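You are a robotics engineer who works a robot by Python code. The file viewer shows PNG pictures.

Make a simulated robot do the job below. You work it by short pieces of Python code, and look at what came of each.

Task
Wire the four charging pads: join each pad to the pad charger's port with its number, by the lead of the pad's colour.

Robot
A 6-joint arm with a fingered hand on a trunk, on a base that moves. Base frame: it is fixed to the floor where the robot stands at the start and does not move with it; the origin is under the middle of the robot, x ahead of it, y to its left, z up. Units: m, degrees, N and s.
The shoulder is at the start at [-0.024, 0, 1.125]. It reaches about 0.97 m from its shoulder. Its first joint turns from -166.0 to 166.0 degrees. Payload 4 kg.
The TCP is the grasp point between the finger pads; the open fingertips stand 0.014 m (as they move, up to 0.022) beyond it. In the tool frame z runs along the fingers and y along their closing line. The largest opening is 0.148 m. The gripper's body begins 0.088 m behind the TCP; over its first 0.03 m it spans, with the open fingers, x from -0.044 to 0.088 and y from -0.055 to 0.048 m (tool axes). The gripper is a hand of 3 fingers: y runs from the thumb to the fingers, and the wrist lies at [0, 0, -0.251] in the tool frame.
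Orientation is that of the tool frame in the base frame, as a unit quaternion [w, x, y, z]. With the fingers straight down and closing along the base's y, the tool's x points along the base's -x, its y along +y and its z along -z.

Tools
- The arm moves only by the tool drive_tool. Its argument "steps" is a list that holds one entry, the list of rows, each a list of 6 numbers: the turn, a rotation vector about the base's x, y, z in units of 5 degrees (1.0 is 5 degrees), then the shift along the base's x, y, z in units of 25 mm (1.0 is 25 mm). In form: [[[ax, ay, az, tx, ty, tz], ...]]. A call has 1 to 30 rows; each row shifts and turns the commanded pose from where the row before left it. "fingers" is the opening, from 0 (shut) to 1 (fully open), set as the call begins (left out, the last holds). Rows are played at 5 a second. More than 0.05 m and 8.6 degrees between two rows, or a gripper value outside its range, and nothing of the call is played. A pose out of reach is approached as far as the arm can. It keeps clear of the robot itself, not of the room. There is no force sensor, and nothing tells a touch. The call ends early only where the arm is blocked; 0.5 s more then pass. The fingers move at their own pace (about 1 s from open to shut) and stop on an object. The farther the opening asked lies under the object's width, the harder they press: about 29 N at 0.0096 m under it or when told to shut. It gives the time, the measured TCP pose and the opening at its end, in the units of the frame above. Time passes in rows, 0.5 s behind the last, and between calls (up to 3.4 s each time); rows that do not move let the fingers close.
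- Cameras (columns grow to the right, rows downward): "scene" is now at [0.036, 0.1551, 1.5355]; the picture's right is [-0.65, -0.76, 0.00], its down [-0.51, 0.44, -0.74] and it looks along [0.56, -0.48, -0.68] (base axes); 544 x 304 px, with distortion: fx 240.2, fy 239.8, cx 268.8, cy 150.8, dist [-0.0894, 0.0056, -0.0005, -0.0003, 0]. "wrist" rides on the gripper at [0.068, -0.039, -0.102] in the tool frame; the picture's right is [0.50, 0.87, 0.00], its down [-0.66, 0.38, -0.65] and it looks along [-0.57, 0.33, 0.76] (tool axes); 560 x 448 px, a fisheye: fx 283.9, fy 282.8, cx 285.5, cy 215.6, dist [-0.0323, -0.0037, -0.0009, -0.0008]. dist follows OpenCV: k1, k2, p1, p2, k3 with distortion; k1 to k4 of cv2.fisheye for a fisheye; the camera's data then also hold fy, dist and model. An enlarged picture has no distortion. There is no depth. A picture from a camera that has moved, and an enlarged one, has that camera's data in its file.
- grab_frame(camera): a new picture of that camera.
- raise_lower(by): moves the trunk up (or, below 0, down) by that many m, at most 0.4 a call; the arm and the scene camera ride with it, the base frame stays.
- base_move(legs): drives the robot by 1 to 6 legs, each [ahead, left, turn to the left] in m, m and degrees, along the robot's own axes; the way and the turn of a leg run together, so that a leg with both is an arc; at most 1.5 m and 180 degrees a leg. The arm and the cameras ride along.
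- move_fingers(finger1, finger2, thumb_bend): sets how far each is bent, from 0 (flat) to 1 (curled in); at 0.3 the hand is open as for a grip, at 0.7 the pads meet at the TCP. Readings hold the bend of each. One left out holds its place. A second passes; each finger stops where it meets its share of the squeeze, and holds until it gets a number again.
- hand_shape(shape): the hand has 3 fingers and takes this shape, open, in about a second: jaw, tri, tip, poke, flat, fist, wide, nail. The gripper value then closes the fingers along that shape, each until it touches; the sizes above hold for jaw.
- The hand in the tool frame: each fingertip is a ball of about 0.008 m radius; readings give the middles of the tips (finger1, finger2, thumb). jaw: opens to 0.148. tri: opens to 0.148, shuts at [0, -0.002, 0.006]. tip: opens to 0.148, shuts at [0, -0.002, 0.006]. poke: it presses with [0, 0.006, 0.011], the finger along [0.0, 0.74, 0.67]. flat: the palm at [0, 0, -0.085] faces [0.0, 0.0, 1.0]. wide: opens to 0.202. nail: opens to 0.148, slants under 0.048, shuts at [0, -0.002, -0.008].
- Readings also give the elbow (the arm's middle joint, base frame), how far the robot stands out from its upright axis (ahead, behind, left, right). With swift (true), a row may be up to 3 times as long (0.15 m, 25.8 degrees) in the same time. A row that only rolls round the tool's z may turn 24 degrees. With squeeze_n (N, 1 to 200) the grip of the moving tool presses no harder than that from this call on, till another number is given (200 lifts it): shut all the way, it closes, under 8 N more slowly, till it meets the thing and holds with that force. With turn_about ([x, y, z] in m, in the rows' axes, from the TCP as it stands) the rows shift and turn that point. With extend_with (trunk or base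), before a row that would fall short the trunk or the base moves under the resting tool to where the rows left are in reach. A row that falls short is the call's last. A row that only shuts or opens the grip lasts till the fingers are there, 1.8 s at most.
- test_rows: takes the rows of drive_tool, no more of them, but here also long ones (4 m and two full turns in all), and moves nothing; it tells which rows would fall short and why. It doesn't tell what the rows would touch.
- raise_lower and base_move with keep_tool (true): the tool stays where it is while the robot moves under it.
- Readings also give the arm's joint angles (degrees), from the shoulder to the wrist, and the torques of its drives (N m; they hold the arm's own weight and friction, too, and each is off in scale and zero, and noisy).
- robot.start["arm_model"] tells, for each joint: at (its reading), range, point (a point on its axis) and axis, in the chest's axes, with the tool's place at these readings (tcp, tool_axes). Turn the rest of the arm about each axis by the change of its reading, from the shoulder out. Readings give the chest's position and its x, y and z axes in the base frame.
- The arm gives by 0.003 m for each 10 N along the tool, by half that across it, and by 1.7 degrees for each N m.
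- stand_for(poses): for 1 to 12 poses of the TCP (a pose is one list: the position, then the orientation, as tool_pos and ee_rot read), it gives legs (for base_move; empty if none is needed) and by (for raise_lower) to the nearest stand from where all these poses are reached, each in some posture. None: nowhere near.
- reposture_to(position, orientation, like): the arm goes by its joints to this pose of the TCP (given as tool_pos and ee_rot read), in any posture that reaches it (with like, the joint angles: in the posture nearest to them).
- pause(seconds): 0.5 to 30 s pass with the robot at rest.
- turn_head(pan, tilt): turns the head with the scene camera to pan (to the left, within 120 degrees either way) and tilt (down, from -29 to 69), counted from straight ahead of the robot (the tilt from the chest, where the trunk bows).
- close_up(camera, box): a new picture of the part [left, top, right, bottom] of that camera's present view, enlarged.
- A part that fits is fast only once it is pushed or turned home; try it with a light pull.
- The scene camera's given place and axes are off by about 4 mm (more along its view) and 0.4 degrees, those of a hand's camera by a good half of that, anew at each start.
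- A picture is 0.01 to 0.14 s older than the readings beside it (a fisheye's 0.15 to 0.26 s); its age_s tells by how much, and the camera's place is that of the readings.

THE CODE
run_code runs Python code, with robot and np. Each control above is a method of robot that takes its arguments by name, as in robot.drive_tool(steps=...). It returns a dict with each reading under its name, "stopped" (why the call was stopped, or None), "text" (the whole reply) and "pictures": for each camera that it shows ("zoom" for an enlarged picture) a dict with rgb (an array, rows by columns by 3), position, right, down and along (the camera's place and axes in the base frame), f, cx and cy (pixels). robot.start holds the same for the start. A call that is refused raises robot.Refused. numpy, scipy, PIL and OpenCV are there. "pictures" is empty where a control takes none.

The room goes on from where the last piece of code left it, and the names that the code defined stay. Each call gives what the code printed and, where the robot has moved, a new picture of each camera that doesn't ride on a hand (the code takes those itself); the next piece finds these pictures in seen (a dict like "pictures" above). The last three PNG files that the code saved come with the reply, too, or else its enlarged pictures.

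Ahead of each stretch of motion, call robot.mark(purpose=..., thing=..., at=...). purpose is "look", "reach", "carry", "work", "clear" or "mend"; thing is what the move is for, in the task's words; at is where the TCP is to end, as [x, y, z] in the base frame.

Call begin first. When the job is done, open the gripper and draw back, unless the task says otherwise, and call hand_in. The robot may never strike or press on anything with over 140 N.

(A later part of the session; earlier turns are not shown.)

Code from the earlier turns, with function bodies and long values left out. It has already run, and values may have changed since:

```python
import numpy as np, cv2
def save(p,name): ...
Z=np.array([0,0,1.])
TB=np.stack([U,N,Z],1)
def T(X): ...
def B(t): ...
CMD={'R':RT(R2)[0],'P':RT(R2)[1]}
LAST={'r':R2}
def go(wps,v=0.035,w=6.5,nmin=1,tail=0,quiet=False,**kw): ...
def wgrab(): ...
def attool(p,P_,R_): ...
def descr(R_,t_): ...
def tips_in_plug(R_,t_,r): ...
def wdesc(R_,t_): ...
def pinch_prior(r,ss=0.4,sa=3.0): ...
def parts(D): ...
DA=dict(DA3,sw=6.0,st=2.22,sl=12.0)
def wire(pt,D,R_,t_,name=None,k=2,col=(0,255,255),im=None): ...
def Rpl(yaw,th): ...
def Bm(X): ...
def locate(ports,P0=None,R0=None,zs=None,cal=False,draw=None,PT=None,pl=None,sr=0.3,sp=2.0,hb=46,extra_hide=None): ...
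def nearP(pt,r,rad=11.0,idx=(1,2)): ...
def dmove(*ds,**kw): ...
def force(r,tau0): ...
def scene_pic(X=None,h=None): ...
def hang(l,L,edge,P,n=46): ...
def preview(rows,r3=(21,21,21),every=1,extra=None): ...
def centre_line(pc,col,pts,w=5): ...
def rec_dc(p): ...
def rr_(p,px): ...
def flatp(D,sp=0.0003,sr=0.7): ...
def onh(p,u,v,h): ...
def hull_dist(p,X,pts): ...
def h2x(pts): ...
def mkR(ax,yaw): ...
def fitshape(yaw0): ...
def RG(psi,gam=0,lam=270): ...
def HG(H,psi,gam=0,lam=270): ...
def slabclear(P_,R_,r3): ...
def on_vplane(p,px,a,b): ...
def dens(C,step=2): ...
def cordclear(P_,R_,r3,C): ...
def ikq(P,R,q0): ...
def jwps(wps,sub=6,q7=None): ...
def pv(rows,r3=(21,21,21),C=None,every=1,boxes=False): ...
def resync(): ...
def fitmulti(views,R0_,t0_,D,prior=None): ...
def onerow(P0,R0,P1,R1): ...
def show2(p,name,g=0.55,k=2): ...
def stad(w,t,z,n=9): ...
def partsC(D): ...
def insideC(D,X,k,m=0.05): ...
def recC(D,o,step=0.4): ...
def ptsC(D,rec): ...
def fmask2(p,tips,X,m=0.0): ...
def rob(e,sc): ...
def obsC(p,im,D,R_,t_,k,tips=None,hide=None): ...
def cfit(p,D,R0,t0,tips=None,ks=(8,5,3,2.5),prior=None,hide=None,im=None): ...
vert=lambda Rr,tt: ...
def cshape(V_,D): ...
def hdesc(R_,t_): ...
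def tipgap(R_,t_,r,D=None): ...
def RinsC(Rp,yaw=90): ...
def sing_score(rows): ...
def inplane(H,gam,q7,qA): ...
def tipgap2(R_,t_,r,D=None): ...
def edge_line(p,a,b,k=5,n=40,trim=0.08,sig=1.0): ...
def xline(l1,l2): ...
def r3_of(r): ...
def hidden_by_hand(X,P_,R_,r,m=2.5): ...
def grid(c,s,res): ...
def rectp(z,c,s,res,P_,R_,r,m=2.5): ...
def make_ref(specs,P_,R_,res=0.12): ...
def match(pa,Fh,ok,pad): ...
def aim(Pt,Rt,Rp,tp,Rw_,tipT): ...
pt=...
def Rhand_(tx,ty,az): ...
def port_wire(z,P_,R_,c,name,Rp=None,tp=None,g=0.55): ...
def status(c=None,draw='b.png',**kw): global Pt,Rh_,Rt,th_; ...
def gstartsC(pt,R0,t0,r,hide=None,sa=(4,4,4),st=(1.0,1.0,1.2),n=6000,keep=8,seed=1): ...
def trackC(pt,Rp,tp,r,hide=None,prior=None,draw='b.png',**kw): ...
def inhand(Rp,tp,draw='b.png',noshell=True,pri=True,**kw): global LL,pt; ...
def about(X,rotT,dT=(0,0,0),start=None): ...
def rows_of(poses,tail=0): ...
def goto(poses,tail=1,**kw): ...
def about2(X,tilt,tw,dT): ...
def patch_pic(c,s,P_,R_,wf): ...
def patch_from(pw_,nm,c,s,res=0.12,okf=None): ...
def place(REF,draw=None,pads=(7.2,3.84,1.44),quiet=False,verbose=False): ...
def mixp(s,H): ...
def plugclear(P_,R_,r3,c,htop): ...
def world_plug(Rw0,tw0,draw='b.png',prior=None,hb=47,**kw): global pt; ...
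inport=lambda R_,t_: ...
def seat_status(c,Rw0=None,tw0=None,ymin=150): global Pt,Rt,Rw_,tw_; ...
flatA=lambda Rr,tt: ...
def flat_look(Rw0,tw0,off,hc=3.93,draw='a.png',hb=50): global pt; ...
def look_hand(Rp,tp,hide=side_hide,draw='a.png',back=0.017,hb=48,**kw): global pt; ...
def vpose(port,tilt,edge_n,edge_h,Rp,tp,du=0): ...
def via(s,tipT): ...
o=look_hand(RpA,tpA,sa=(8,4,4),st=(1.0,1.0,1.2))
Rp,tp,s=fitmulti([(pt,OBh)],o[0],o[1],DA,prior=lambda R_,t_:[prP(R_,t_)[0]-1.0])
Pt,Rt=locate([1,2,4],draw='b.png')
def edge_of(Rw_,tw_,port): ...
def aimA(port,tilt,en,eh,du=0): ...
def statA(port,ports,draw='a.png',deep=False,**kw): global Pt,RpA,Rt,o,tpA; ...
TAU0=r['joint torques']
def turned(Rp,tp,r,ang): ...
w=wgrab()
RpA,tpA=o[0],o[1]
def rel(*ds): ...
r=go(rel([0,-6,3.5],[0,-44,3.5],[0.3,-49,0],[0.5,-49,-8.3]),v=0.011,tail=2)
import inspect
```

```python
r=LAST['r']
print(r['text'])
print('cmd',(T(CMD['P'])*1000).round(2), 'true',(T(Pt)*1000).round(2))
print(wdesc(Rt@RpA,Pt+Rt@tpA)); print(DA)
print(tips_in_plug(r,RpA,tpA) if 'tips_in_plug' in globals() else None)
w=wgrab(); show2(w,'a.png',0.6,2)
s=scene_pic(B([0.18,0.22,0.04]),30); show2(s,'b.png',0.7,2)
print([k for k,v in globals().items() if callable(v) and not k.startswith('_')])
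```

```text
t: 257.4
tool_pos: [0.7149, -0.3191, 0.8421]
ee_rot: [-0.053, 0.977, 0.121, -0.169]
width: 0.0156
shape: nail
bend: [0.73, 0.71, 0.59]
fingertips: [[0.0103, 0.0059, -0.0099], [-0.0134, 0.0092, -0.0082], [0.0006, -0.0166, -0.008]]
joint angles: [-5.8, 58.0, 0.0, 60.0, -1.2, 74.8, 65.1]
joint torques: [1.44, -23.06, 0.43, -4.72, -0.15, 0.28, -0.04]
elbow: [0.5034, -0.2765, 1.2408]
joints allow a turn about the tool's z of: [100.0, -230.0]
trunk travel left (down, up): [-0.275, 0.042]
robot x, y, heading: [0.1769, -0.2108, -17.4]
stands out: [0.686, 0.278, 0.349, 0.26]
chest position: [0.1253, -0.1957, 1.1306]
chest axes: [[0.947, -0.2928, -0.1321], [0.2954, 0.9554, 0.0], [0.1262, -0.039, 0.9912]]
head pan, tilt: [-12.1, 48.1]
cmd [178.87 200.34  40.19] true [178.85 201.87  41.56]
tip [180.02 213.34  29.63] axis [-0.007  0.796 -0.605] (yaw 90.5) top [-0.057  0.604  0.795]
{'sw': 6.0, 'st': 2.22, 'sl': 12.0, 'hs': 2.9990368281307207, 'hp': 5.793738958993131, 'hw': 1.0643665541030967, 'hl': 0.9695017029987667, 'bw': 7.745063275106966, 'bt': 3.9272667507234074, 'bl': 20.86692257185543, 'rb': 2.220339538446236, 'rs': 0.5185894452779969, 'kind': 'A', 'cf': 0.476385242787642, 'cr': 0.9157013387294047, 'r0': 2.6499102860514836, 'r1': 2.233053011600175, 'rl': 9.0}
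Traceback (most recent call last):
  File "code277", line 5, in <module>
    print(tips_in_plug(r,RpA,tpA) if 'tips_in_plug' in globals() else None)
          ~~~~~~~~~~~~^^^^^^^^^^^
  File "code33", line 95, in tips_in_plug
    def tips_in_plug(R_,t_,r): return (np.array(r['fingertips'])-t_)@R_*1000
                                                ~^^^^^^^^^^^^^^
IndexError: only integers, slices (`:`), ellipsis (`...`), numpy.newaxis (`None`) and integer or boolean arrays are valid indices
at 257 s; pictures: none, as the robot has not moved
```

```python
print(tips_in_plug(RpA,tpA,r).round(1))
w=wgrab(); show2(w,'a.png',0.6,2)
s=scene_pic(B([0.18,0.22,0.04]),30); show2(s,'b.png',0.7,2)
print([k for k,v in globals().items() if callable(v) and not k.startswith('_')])
```

```text
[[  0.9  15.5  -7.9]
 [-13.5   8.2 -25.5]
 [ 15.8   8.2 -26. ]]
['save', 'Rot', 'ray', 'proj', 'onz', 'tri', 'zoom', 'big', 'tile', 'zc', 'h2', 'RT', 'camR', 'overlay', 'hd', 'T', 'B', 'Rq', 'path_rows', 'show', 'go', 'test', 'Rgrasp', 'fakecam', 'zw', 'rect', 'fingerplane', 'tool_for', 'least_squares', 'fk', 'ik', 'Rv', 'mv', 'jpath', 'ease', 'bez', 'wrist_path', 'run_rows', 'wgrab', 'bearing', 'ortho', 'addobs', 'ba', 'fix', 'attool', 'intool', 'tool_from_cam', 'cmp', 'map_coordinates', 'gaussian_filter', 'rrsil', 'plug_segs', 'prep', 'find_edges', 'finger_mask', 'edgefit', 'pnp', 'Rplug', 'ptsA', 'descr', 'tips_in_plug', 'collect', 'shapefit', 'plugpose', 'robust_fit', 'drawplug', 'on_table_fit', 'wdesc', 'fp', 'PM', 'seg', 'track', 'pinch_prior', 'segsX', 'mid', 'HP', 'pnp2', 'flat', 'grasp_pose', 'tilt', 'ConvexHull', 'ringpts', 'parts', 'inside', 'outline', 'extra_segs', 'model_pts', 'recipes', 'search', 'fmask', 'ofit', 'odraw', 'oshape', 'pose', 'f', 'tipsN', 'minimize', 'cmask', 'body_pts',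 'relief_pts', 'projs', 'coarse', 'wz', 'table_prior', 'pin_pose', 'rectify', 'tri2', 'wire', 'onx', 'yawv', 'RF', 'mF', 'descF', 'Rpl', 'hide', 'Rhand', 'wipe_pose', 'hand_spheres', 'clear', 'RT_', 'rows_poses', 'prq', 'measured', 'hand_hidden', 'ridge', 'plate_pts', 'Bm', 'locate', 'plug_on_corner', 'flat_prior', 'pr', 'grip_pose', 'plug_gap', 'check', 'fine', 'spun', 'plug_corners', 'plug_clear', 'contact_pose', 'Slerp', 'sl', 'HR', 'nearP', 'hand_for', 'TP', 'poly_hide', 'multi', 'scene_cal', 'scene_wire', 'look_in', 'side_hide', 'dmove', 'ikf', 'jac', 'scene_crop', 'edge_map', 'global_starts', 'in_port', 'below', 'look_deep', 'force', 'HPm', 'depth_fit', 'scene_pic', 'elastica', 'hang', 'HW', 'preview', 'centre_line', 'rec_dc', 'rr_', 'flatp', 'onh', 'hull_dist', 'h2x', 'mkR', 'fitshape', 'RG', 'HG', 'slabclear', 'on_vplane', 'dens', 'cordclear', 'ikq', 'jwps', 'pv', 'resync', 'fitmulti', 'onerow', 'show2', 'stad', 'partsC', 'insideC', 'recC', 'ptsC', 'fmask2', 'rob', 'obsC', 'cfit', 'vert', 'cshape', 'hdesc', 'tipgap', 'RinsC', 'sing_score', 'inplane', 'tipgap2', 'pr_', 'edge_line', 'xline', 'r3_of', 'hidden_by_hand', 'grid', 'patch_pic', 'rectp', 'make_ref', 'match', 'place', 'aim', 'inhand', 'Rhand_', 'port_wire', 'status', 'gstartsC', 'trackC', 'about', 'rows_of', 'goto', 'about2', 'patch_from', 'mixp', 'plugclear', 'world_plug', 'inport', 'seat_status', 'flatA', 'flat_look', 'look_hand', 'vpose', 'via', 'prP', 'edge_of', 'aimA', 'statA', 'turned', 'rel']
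at 257 s; pictures: a.png, b.png
```

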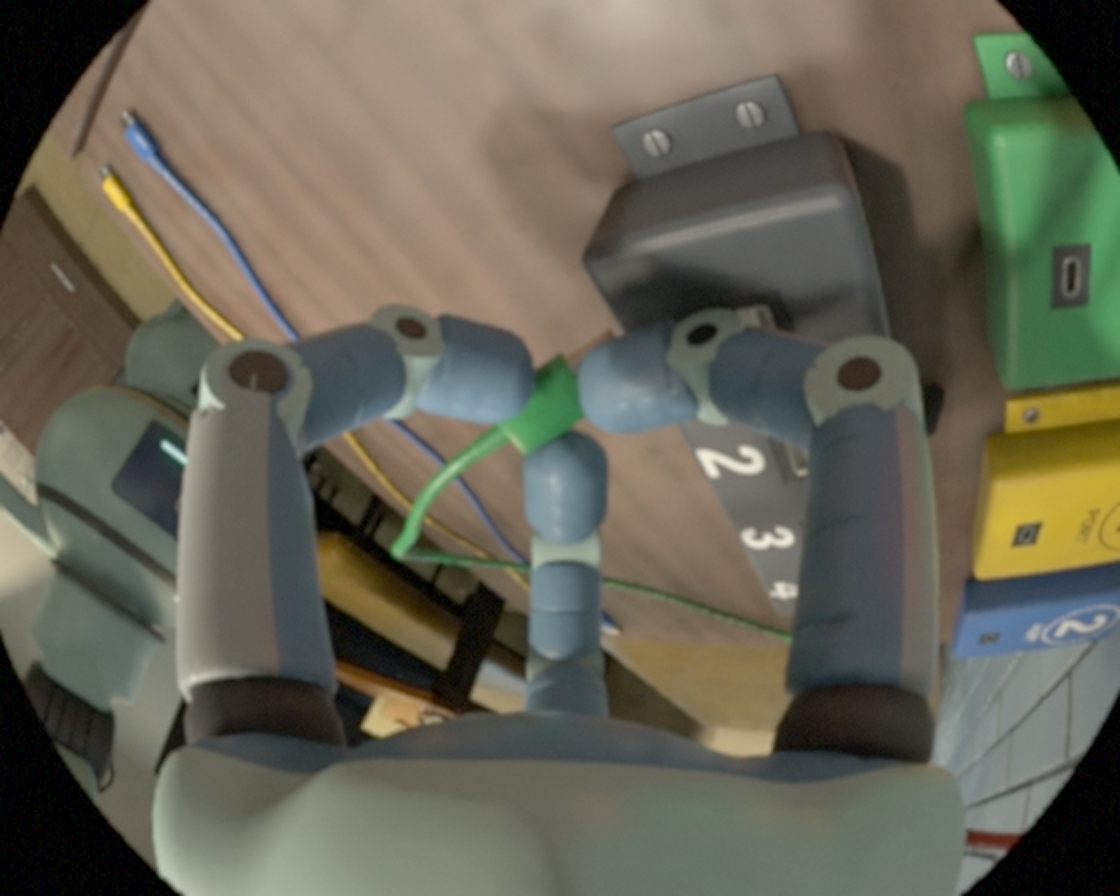

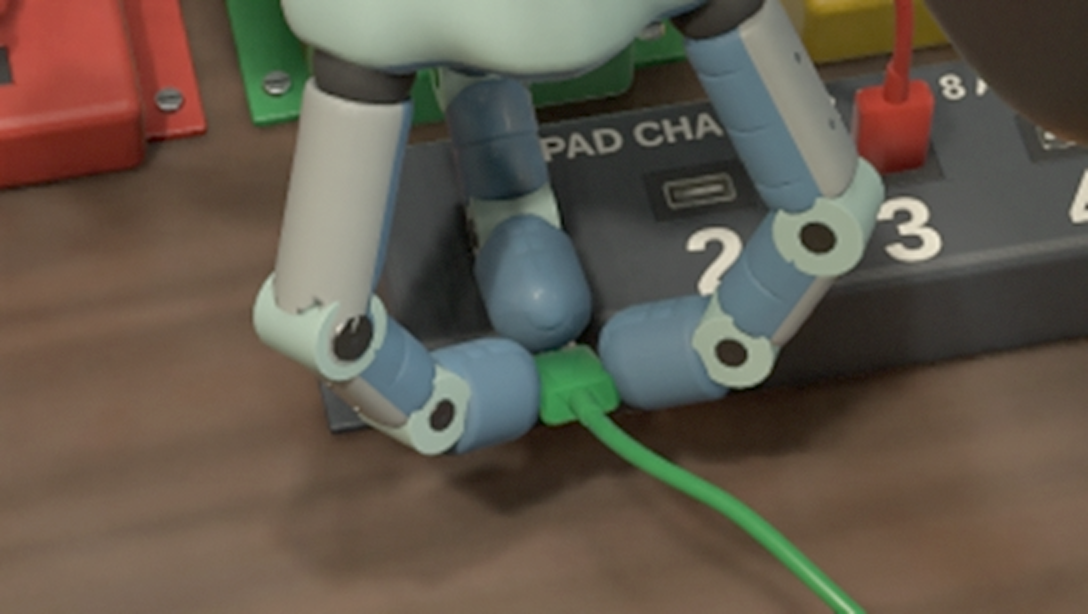

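```python
robot.mark(purpose='work',thing='green lead, wide plug: turn it nose-down against the charger',at=[float(x) for x in CMD['P']+TB@np.array([0,23.5,3.5])/1000])
r=dmove([0,3,0.2],[0,3,0.3],[0,3,0.5],[0,3,0.8],[0,3,0.8],[0,3,0.5],[0,3,0.4],tail=2)
print('force',(force(r,TAU0)@TB).round(1))
w=wgrab(); show2(w,'a.png',0.6,2)
s=scene_pic(B([0.18,0.22,0.04]),30); show2(s,'b.png',0.7,2)
```

```text
t 259.3 tcp(T) [180.4466 221.9261  44.    ] err mm(T) [1.5729 0.5871 0.3112] rot err [-0.2266 -0.4313 -0.3278] stopped None
 bend [0.73, 0.71, 0.59] tips [[0.0109, 0.0077, -0.01], [-0.0134, 0.0092, -0.0082], [0.0006, -0.0166, -0.008]] 
 q [-5.7, 61.9, 0.0, 51.1, -1.2, 80.0, 64.8] tau [1.0, -26.83, 0.82, -5.87, -0.06, -0.05, -0.11]
force [0.3 0.1 1.4]
at 260 s; pictures: scene, a.png, b.png
```

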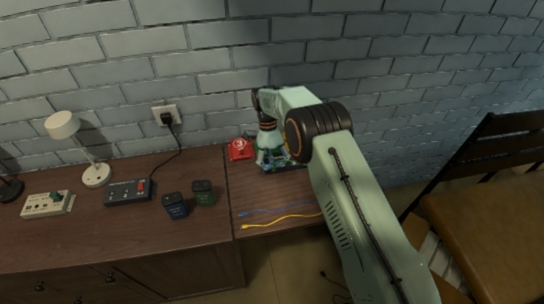

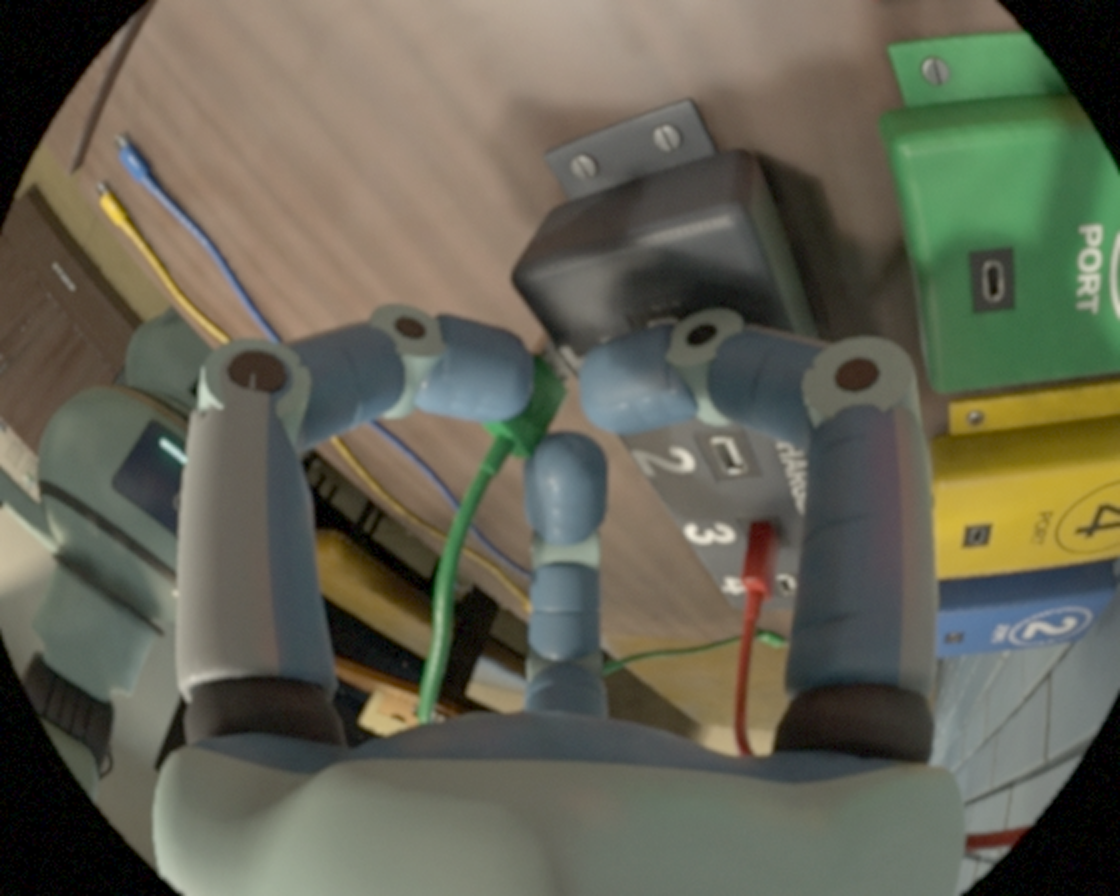

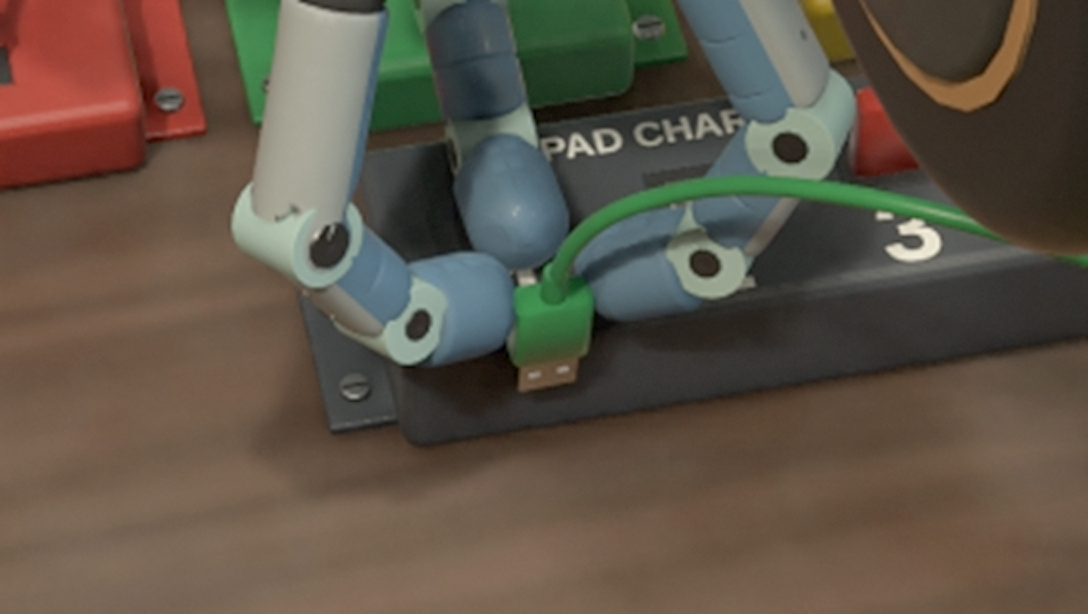

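```python
r=LAST['r']
Pt,Rt=locate([1,2,3],draw='c.png',sr=0.05) if False else (CMD['P']+TB@np.array([0,1.5,1.0])/1000,Rt)
print((T(Pt)*1000).round(2))
for ang in (-48,48):
    R1,t1=turned(RpA,tpA,r,ang); print(ang,wdesc(Rt@R1,Pt+Rt@t1))
```

```text
[178.87 222.84  44.69]
-48 tip [178.8  245.59  51.61] axis [-0.048  0.981  0.186] (yaw 92.8) top [-0.033 -0.187  0.982]
48 tip [181.09 212.74  28.56] axis [ 0.038  0.084 -0.996] (yaw 65.7) top [-0.044  0.996  0.082]
at 260 s; pictures: none, as the robot has not moved
```

```python
R1,t1=turned(RpA,tpA,r,48)
try:
    Pt,Rt=locate([2],draw='c.png',sr=0.05)
except Exception as e: print('locate failed',e)
print((T(Pt)*1000).round(2))
prP=pinch_prior(r,0.6,5.0)
o=look_hand(R1,t1,hide=lambda R_,t_:(lambda p_:nearP(p_,r,8.3,(1,))),prior=lambda R_,t_:[prP(R_,t_)[0]-1.0,prP(R_,t_)[1]],sa=(10,5,5),st=(1,1.5,1.5),draw='a.png')
print(wdesc(Rt@o[0],Pt+Rt@o[1]))
z=scene_pic(B([0.18,0.215,0.04]),12); wire(z,DA,Rt@o[0],Pt+Rt@o[1],'b.png')
```

```text
locate: true-read [-1.12  0.14 -0.47] rot [-0.  0.  0.] sd [0.54 0.22 0.39] inl 36/36 true-cmd [ 0.45  0.73 -0.16] 
[179.33 222.07  43.53]
tip [ 5.11  6.65 26.16] slant 18.33 lean 5.43 roll 7.72 score 56/112
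tip [ 4.52  6.38 24.86] slant 17.43 lean 6.05 roll 4.72 score 49/114
tip [ 4.9   6.67 25.51] slant 16.93 lean 6.39 roll 5.66 score 48/112
 tips in plug [[-2.9, 30.2, -28.3], [-13.9, 8.7, -31.7], [15.1, 11.8, -34.5]] sd [0.31 0.18 0.53] [0.2 0.5 0.7]
tip [185.59 206.81  21.56] axis [ 0.131 -0.035 -0.991] (yaw -15.1) top [-0.156  0.986 -0.056]
at 260 s; pictures: c.png, a.png, b.png
```

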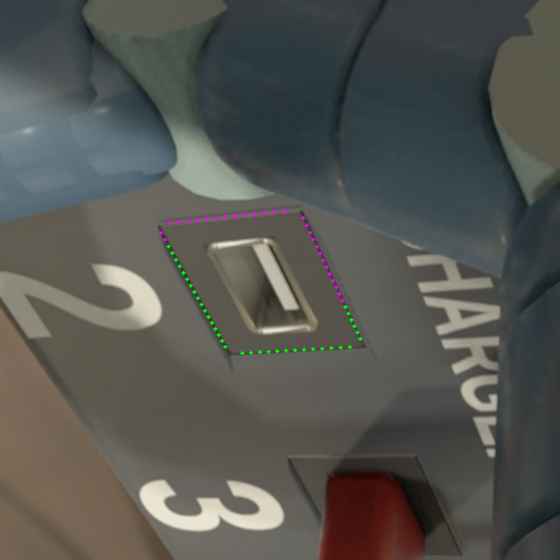

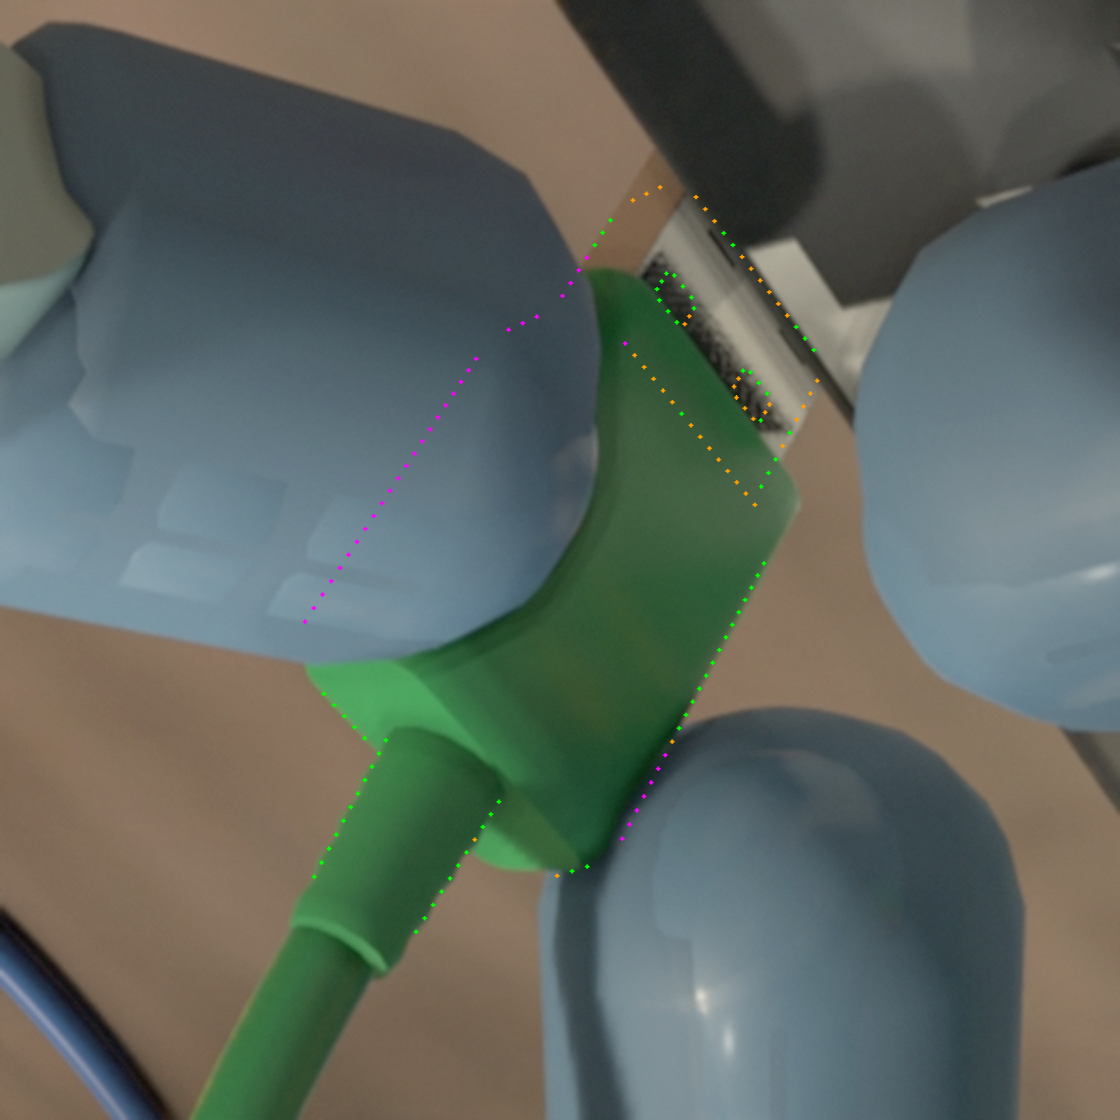

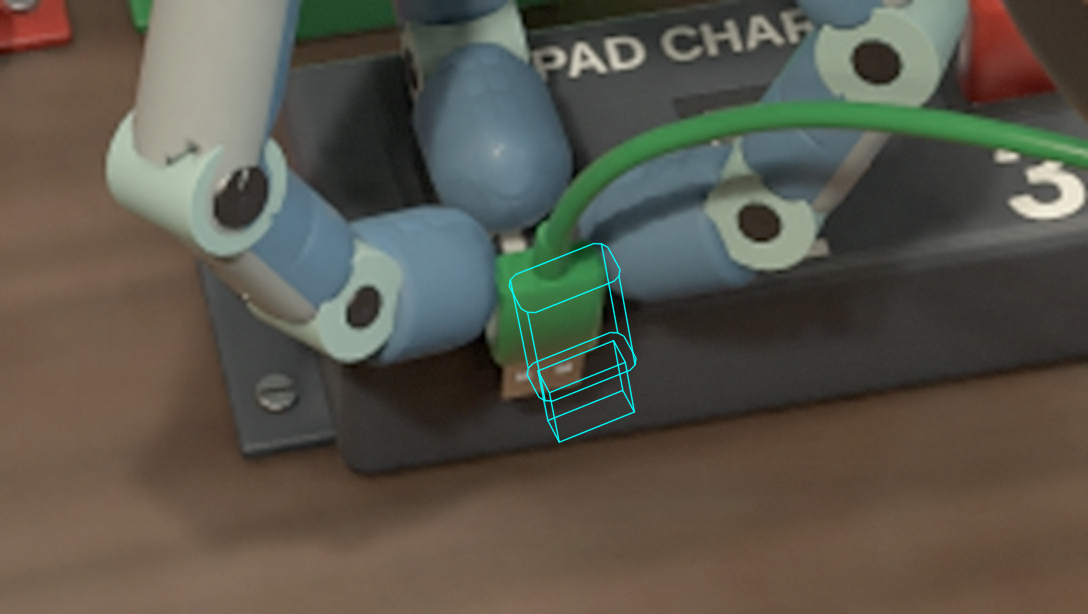

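```python
ptw=pt
z=scene_pic(B([0.186,0.203,0.038]),7); show2(z,'b.png',0.7,2)
R2,t2=Rpl(90,85),Bm([180,213.5,25])[0]
wire(z,DA,R2,t2,'c.png'); wire(attool(ptw,Pt,Rt) if False else ptw,DA,Rt.T@R2,Rt.T@(t2-Pt),'a.png')
print(z['rgb'].shape, ptw['rgb'].shape)
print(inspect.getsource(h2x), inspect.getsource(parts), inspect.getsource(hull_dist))
```

```text
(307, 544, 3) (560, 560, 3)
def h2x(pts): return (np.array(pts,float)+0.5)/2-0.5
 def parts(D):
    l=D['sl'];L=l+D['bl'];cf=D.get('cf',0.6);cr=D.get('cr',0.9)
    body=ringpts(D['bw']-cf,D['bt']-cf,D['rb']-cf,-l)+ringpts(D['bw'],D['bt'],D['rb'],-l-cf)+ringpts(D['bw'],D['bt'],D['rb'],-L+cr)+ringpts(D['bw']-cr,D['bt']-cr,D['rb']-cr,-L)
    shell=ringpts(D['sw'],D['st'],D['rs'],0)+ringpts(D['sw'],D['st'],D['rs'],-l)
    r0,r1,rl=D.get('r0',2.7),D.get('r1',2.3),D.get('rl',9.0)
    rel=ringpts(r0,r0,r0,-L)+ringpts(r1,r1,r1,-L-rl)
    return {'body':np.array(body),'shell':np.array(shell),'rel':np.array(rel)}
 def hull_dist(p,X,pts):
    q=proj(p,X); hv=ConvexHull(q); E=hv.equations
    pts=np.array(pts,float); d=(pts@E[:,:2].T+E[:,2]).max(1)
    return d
at 260 s; pictures: b.png, c.png, a.png
```

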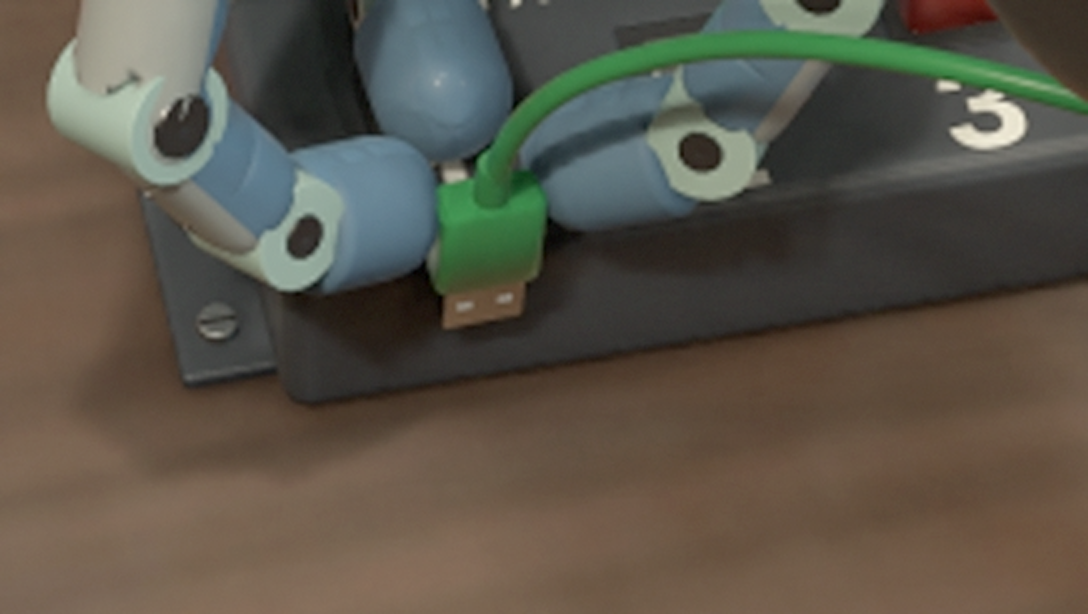

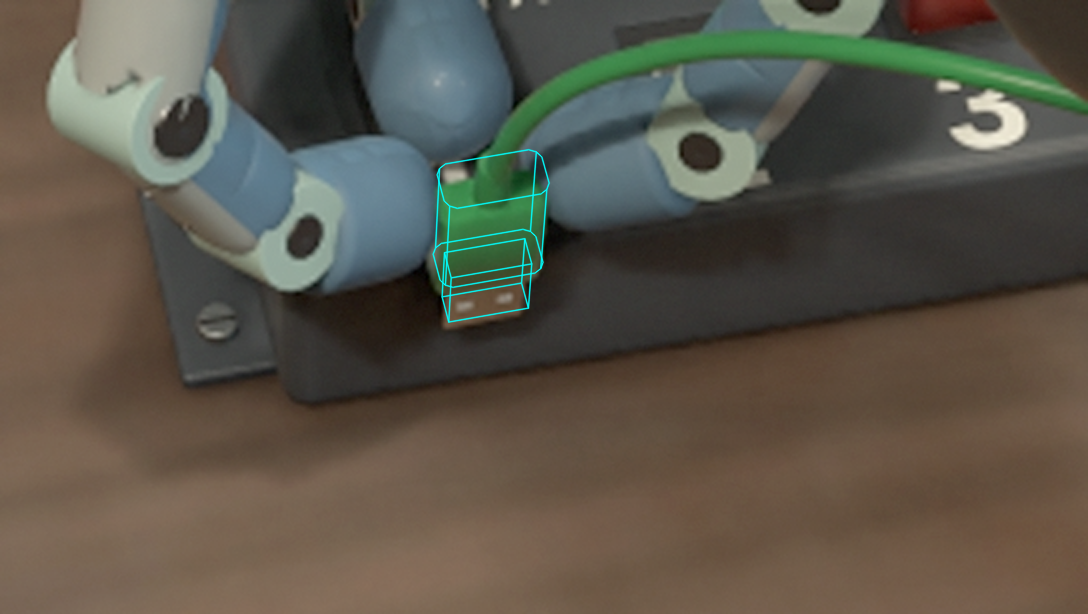

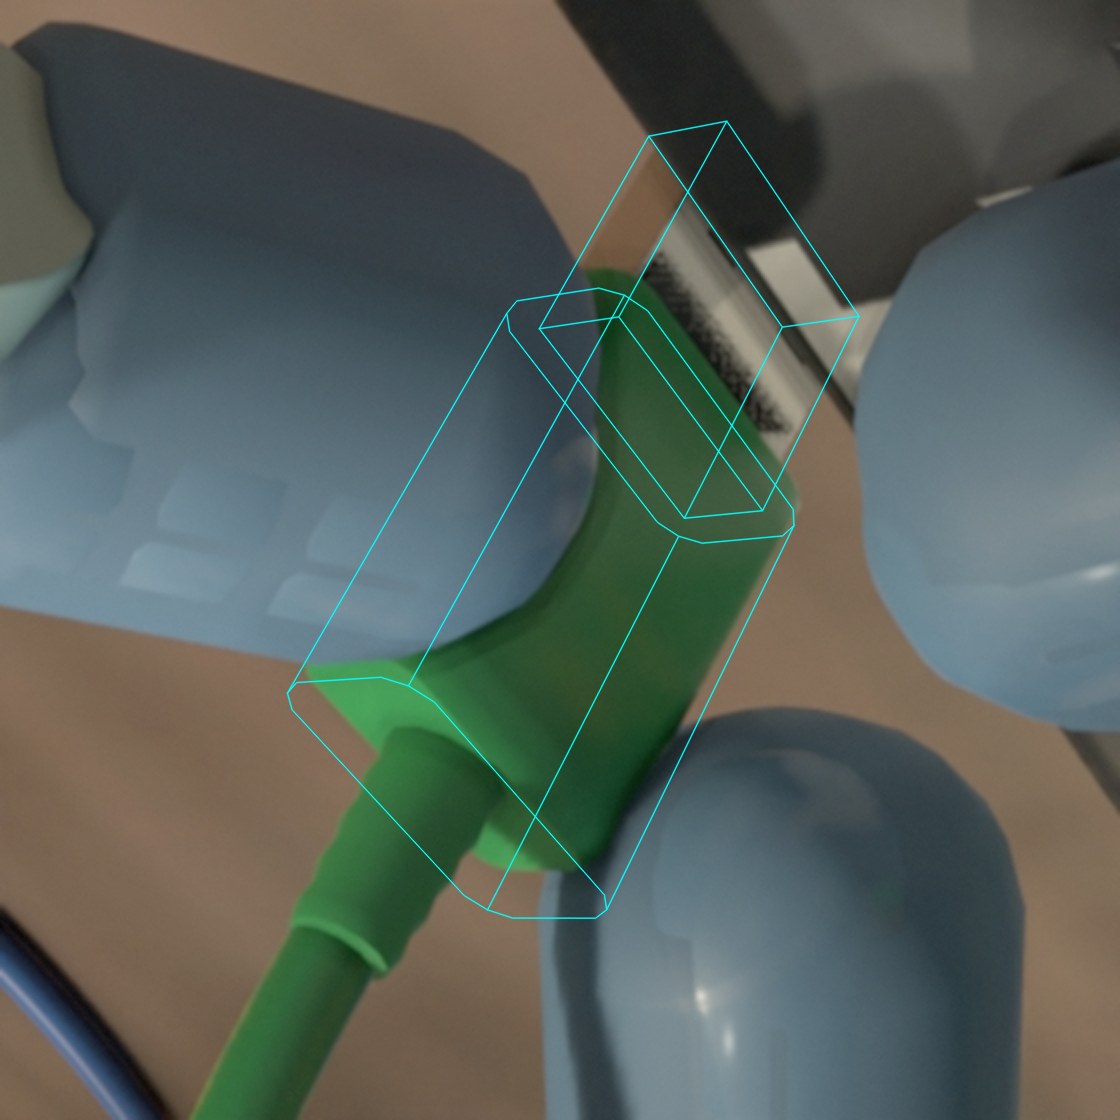

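```python
pw=dict(ptw); 
def toworld(p,Pt,Rt):
    q=dict(p); q.update(position=Pt+Rt@np.array(p['position']),right=Rt@np.array(p['right']),down=Rt@np.array(p['down']),along=Rt@np.array(p['along'])); return q
pw=toworld(ptw,Pt,Rt)
obw={'body':[(600,268),(622,269),(645,283),(700,352),(780,463),(799,497),(792,524),(740,617),(682,730),(608,848),(580,870),(520,870),(485,856),(308,670),(340,706),(378,748)],
     'shell':[(586,266),(620,208),(654,151),(784,455),(802,420),(819,386)],'rel':[(382,745),(340,832),(296,918),(498,802),(445,882),(392,962)]}
obs={'body':[(440,186),(470,180),(530,172),(545,190),(542,240),(538,272),(490,287),(445,294),(437,270),(438,220)],'shell':[(443,300),(443,328),(485,322),(523,315),(526,290)]}
R3,t3,s=fitmulti([(pw,obw),(z,obs)],R2,t2-Z*0.002,DA)
print(wdesc(R3,t3)); print(s.fun.round(1))
Rp1,tp1=Rt.T@R3,Rt.T@(t3-Pt); print(descr(Rp1,tp1),tips_in_plug(Rp1,tp1,r).round(1))
wire(z,DA,R3,t3,'c.png'); wire(pw,DA,R3,t3,'a.png');
```

```text
tip [180.2  214.08  23.12] axis [ 0.002  0.145 -0.989] (yaw 89.1) top [0.006 0.989 0.145]
[ 0.2  0.3 -0.8 -0.4 -0.3 -0.3  0.5  0.3  1.5 -1.2  0.3  0.5 -1.4  0.3
 -0.2 -0.2 -1.3 -0.7 -0.2  0.1 -0.3 -0.9 -0.1 -1.5 -2.2 -0.5 -0.8 -1.2
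  0.6 -0.8 -1.3 -1.  -1.6 -1.6 -0.6  0.7 -0.3 -0.3 -0.   2.1  0.7  0.5
 -1.2]
tip [-0.04  0.33 21.93] slant 28.90 lean -1.68 roll -2.02 [[  0.3  27.4 -21.4]
 [-13.5   9.2 -30. ]
 [ 15.8   7.4 -29.4]]
at 260 s; pictures: c.png, a.png
```

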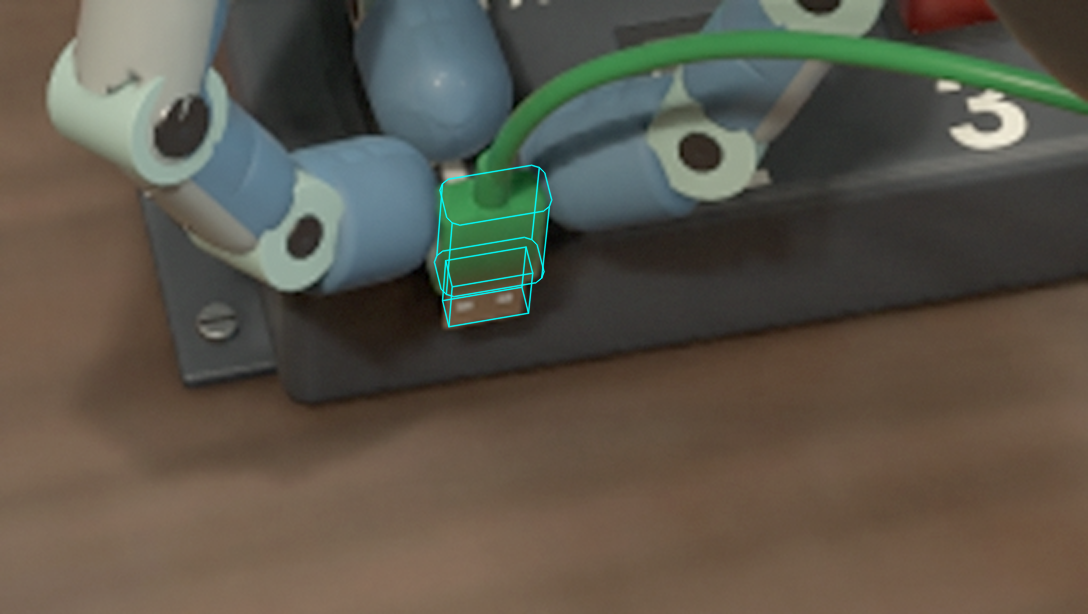

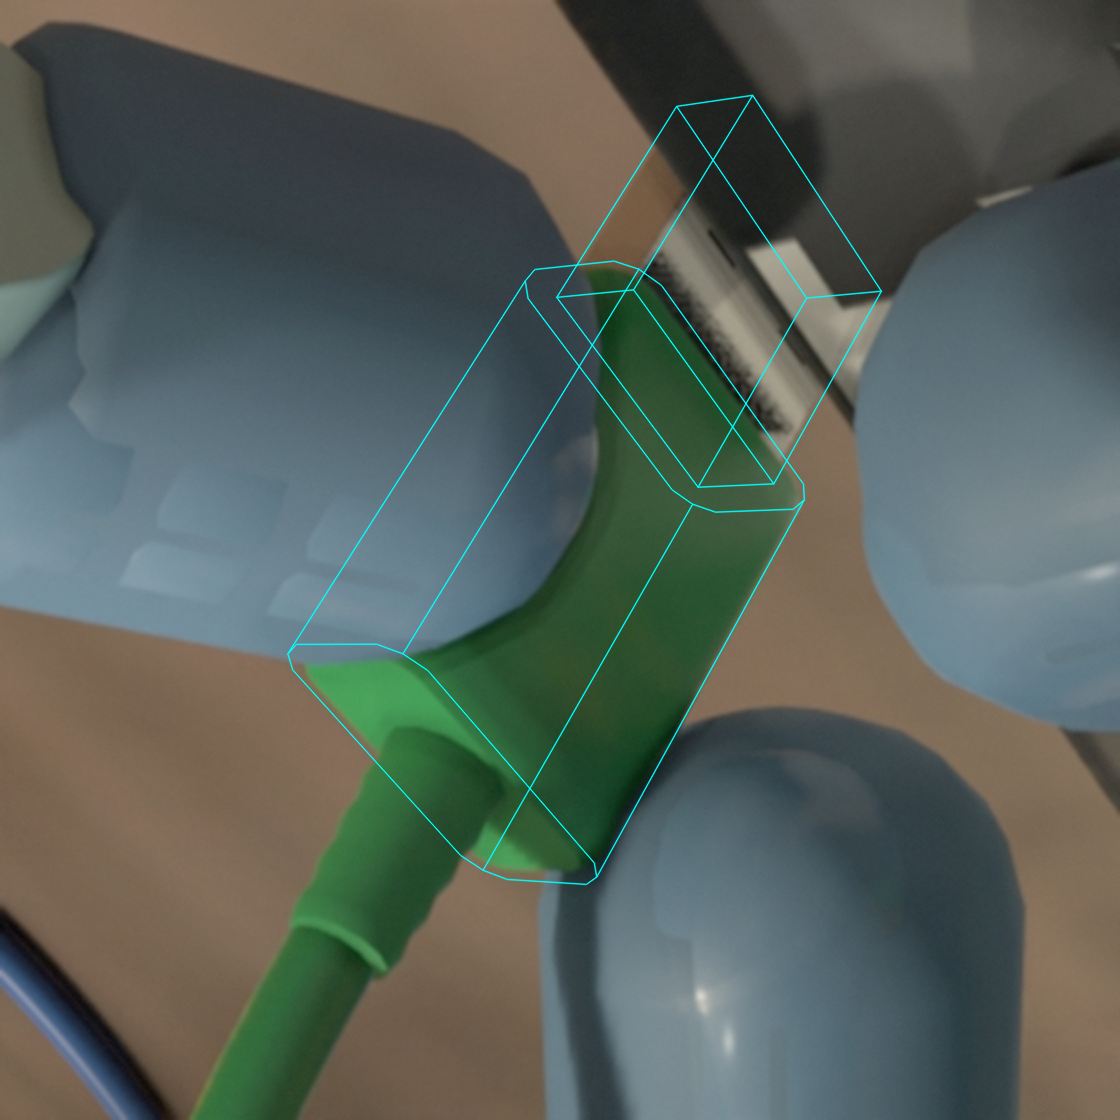

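```python
RpA,tpA=Rp1,tp1
robot.mark(purpose='carry',thing='green lead, wide plug to port 1',at=[float(x) for x in Bm([179.5,252,58])[0]])
r=dmove([0,-2,0.3],[0,-2,1.0],[0,-1,2.0],tail=3)
def hideP(R_,t_): return lambda p_:nearP(p_,LAST['r'],8.3,(1,))
o=look_hand(RpA,tpA,hide=hideP,sa=(6,2,2),st=(0.6,0.8,0.8),draw='a.png')
Pt,Rt=locate([2],sr=0.05)
print(wdesc(Rt@o[0],Pt+Rt@o[1]))
z=scene_pic(B([0.186,0.203,0.038]),7); wire(z,DA,Rt@o[0],Pt+Rt@o[1],'b.png');
```

```text
t 260.8 tcp(T) [178.8294 217.9809  47.    ] err mm(T) [-0.0443  1.6419  0.0112] rot err [-0.2266 -0.4313 -0.3278] stopped None
 bend [0.73, 0.71, 0.59] tips [[0.0109, 0.0077, -0.01], [-0.0134, 0.0092, -0.0082], [0.0006, -0.0166, -0.008]] 
 q [-5.8, 60.8, 0.0, 52.9, -1.1, 79.3, 64.9] tau [1.29, -25.37, 0.22, -6.47, -0.03, 0.21, -0.06]
tip [-0.31 -2.86 20.37] slant 38.55 lean -3.12 roll -1.71 score 80/132
tip [-0.31 -2.86 20.37] slant 38.56 lean -3.12 roll -1.72 score 80/132
tip [-0.31 -2.85 20.37] slant 38.53 lean -3.10 roll -1.70 score 80/132
 tips in plug [[0.2, 27.1, -17.3], [-13.1, 10.5, -29.3], [16.2, 8.9, -28.0]] sd [0.15 0.09 0.25] [0.5 0.6 0.6]
locate: true-read [ 0.17  0.41 -0.  ] rot [-0.  0.  0.] sd [1.51 0.62 1.15] inl 20/20 true-cmd [0.12 2.05 0.01] 
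tip [179.51 213.93  26.92] axis [-0.028  0.308 -0.951] (yaw 95.2) top [-0.004  0.951  0.308]
at 261 s; pictures: scene, a.png, b.png
```

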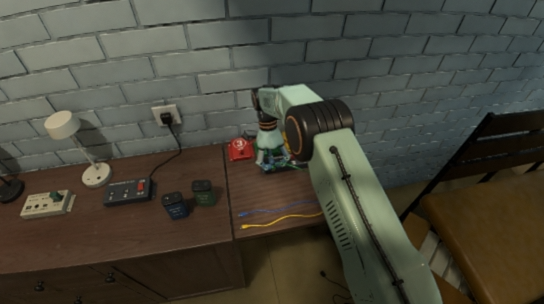

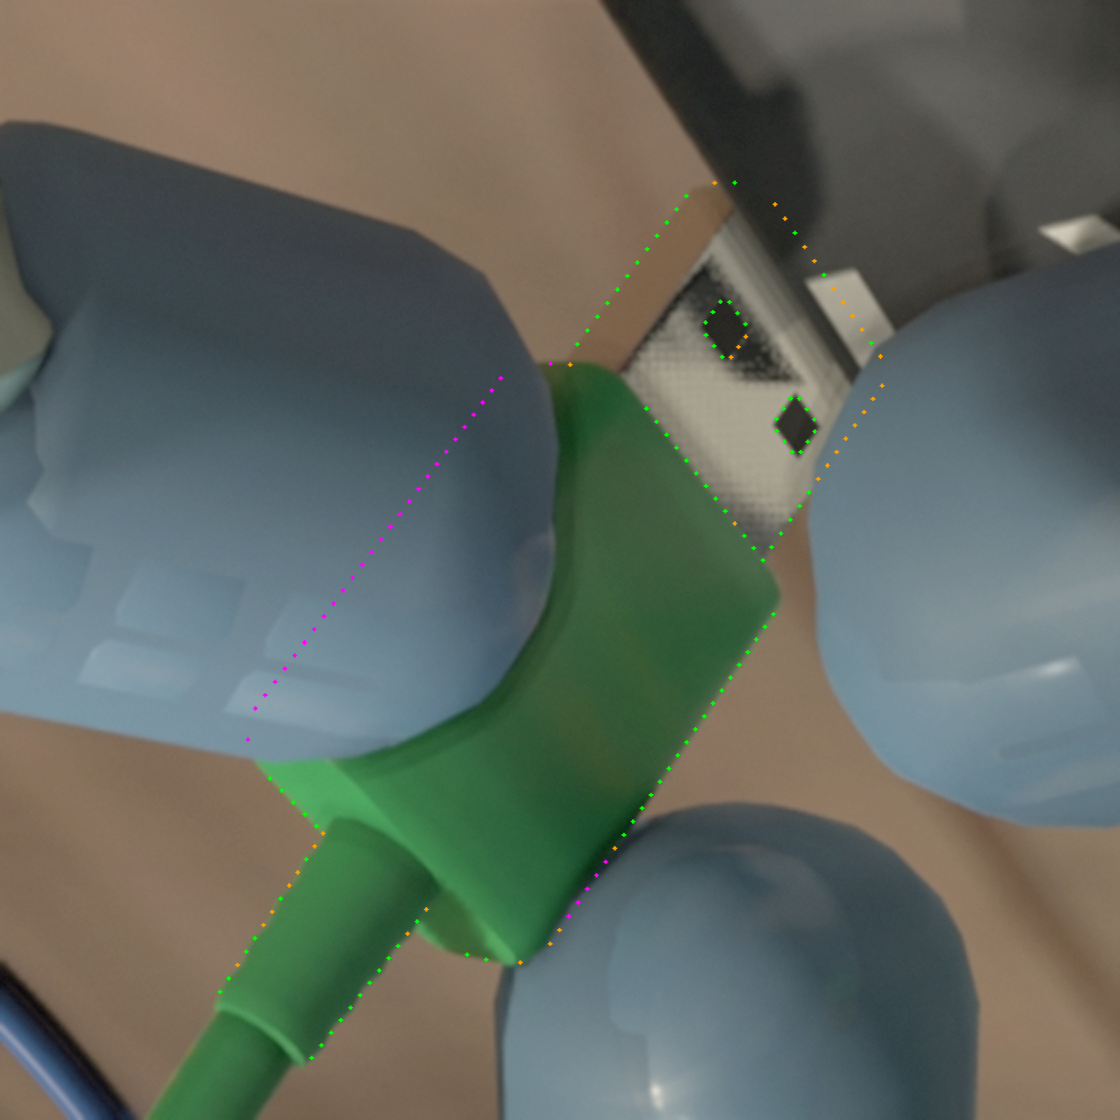

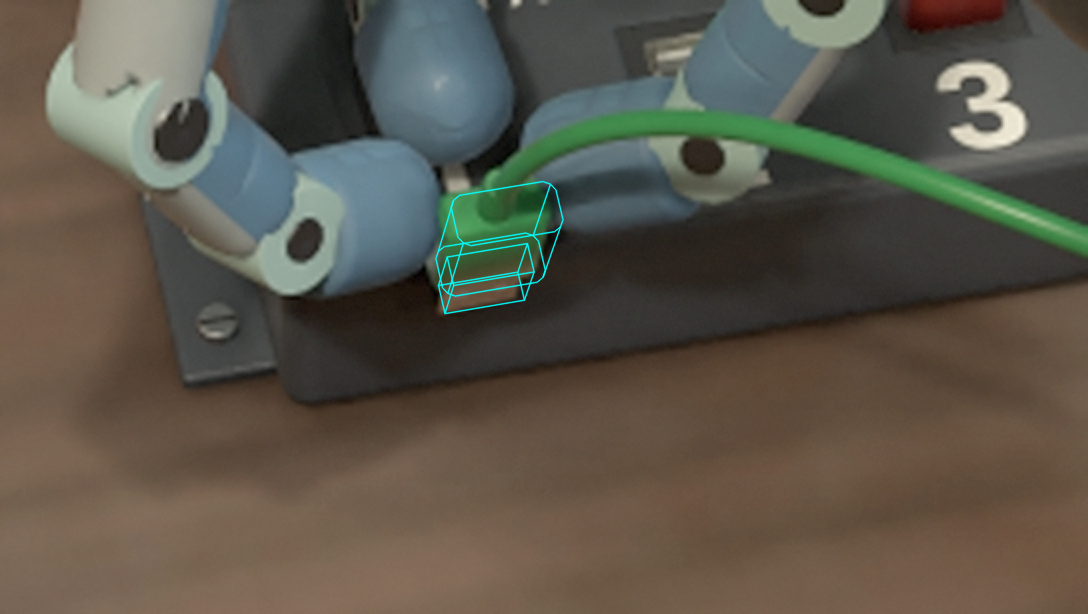

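```python
RpA,tpA=o[0],o[1]
r=dmove([0,-0.5,2.5],[0,-0.5,3.5],[0,0,3.5],[0,0,2.0],tail=4)
R1,t1=turned(RpA,tpA,r,-12)
o=look_hand(R1,t1,hide=hideP,sa=(12,2,2),st=(0.6,0.8,1.2),draw='a.png')
Pt=CMD['P']+TB@np.array([0,2.0,0.0])/1000
print(wdesc(Rt@o[0],Pt+Rt@o[1]))
z=scene_pic(B([0.186,0.203,0.048]),7); wire(z,DA,Rt@o[0],Pt+Rt@o[1],'b.png');
import linecache
ks=[k for k in linecache.cache if k.startswith('code')]
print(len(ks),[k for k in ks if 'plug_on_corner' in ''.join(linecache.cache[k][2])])
```

```text
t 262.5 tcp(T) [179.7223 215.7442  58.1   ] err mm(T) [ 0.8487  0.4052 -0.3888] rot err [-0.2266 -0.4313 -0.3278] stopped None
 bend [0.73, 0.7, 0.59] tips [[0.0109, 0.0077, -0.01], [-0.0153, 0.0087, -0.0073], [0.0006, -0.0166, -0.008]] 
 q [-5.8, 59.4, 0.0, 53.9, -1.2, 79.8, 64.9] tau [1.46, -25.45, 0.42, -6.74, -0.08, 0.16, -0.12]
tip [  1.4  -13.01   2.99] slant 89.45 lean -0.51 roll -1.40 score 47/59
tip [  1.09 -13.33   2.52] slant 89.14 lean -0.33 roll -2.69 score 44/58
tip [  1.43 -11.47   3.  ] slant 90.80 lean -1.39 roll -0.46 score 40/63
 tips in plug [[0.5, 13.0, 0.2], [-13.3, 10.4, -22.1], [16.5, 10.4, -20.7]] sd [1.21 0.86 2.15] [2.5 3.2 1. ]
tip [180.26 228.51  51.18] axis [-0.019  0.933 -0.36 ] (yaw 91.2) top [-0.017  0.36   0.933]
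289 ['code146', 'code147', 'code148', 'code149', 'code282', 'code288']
at 263 s; pictures: scene, a.png, b.png
```

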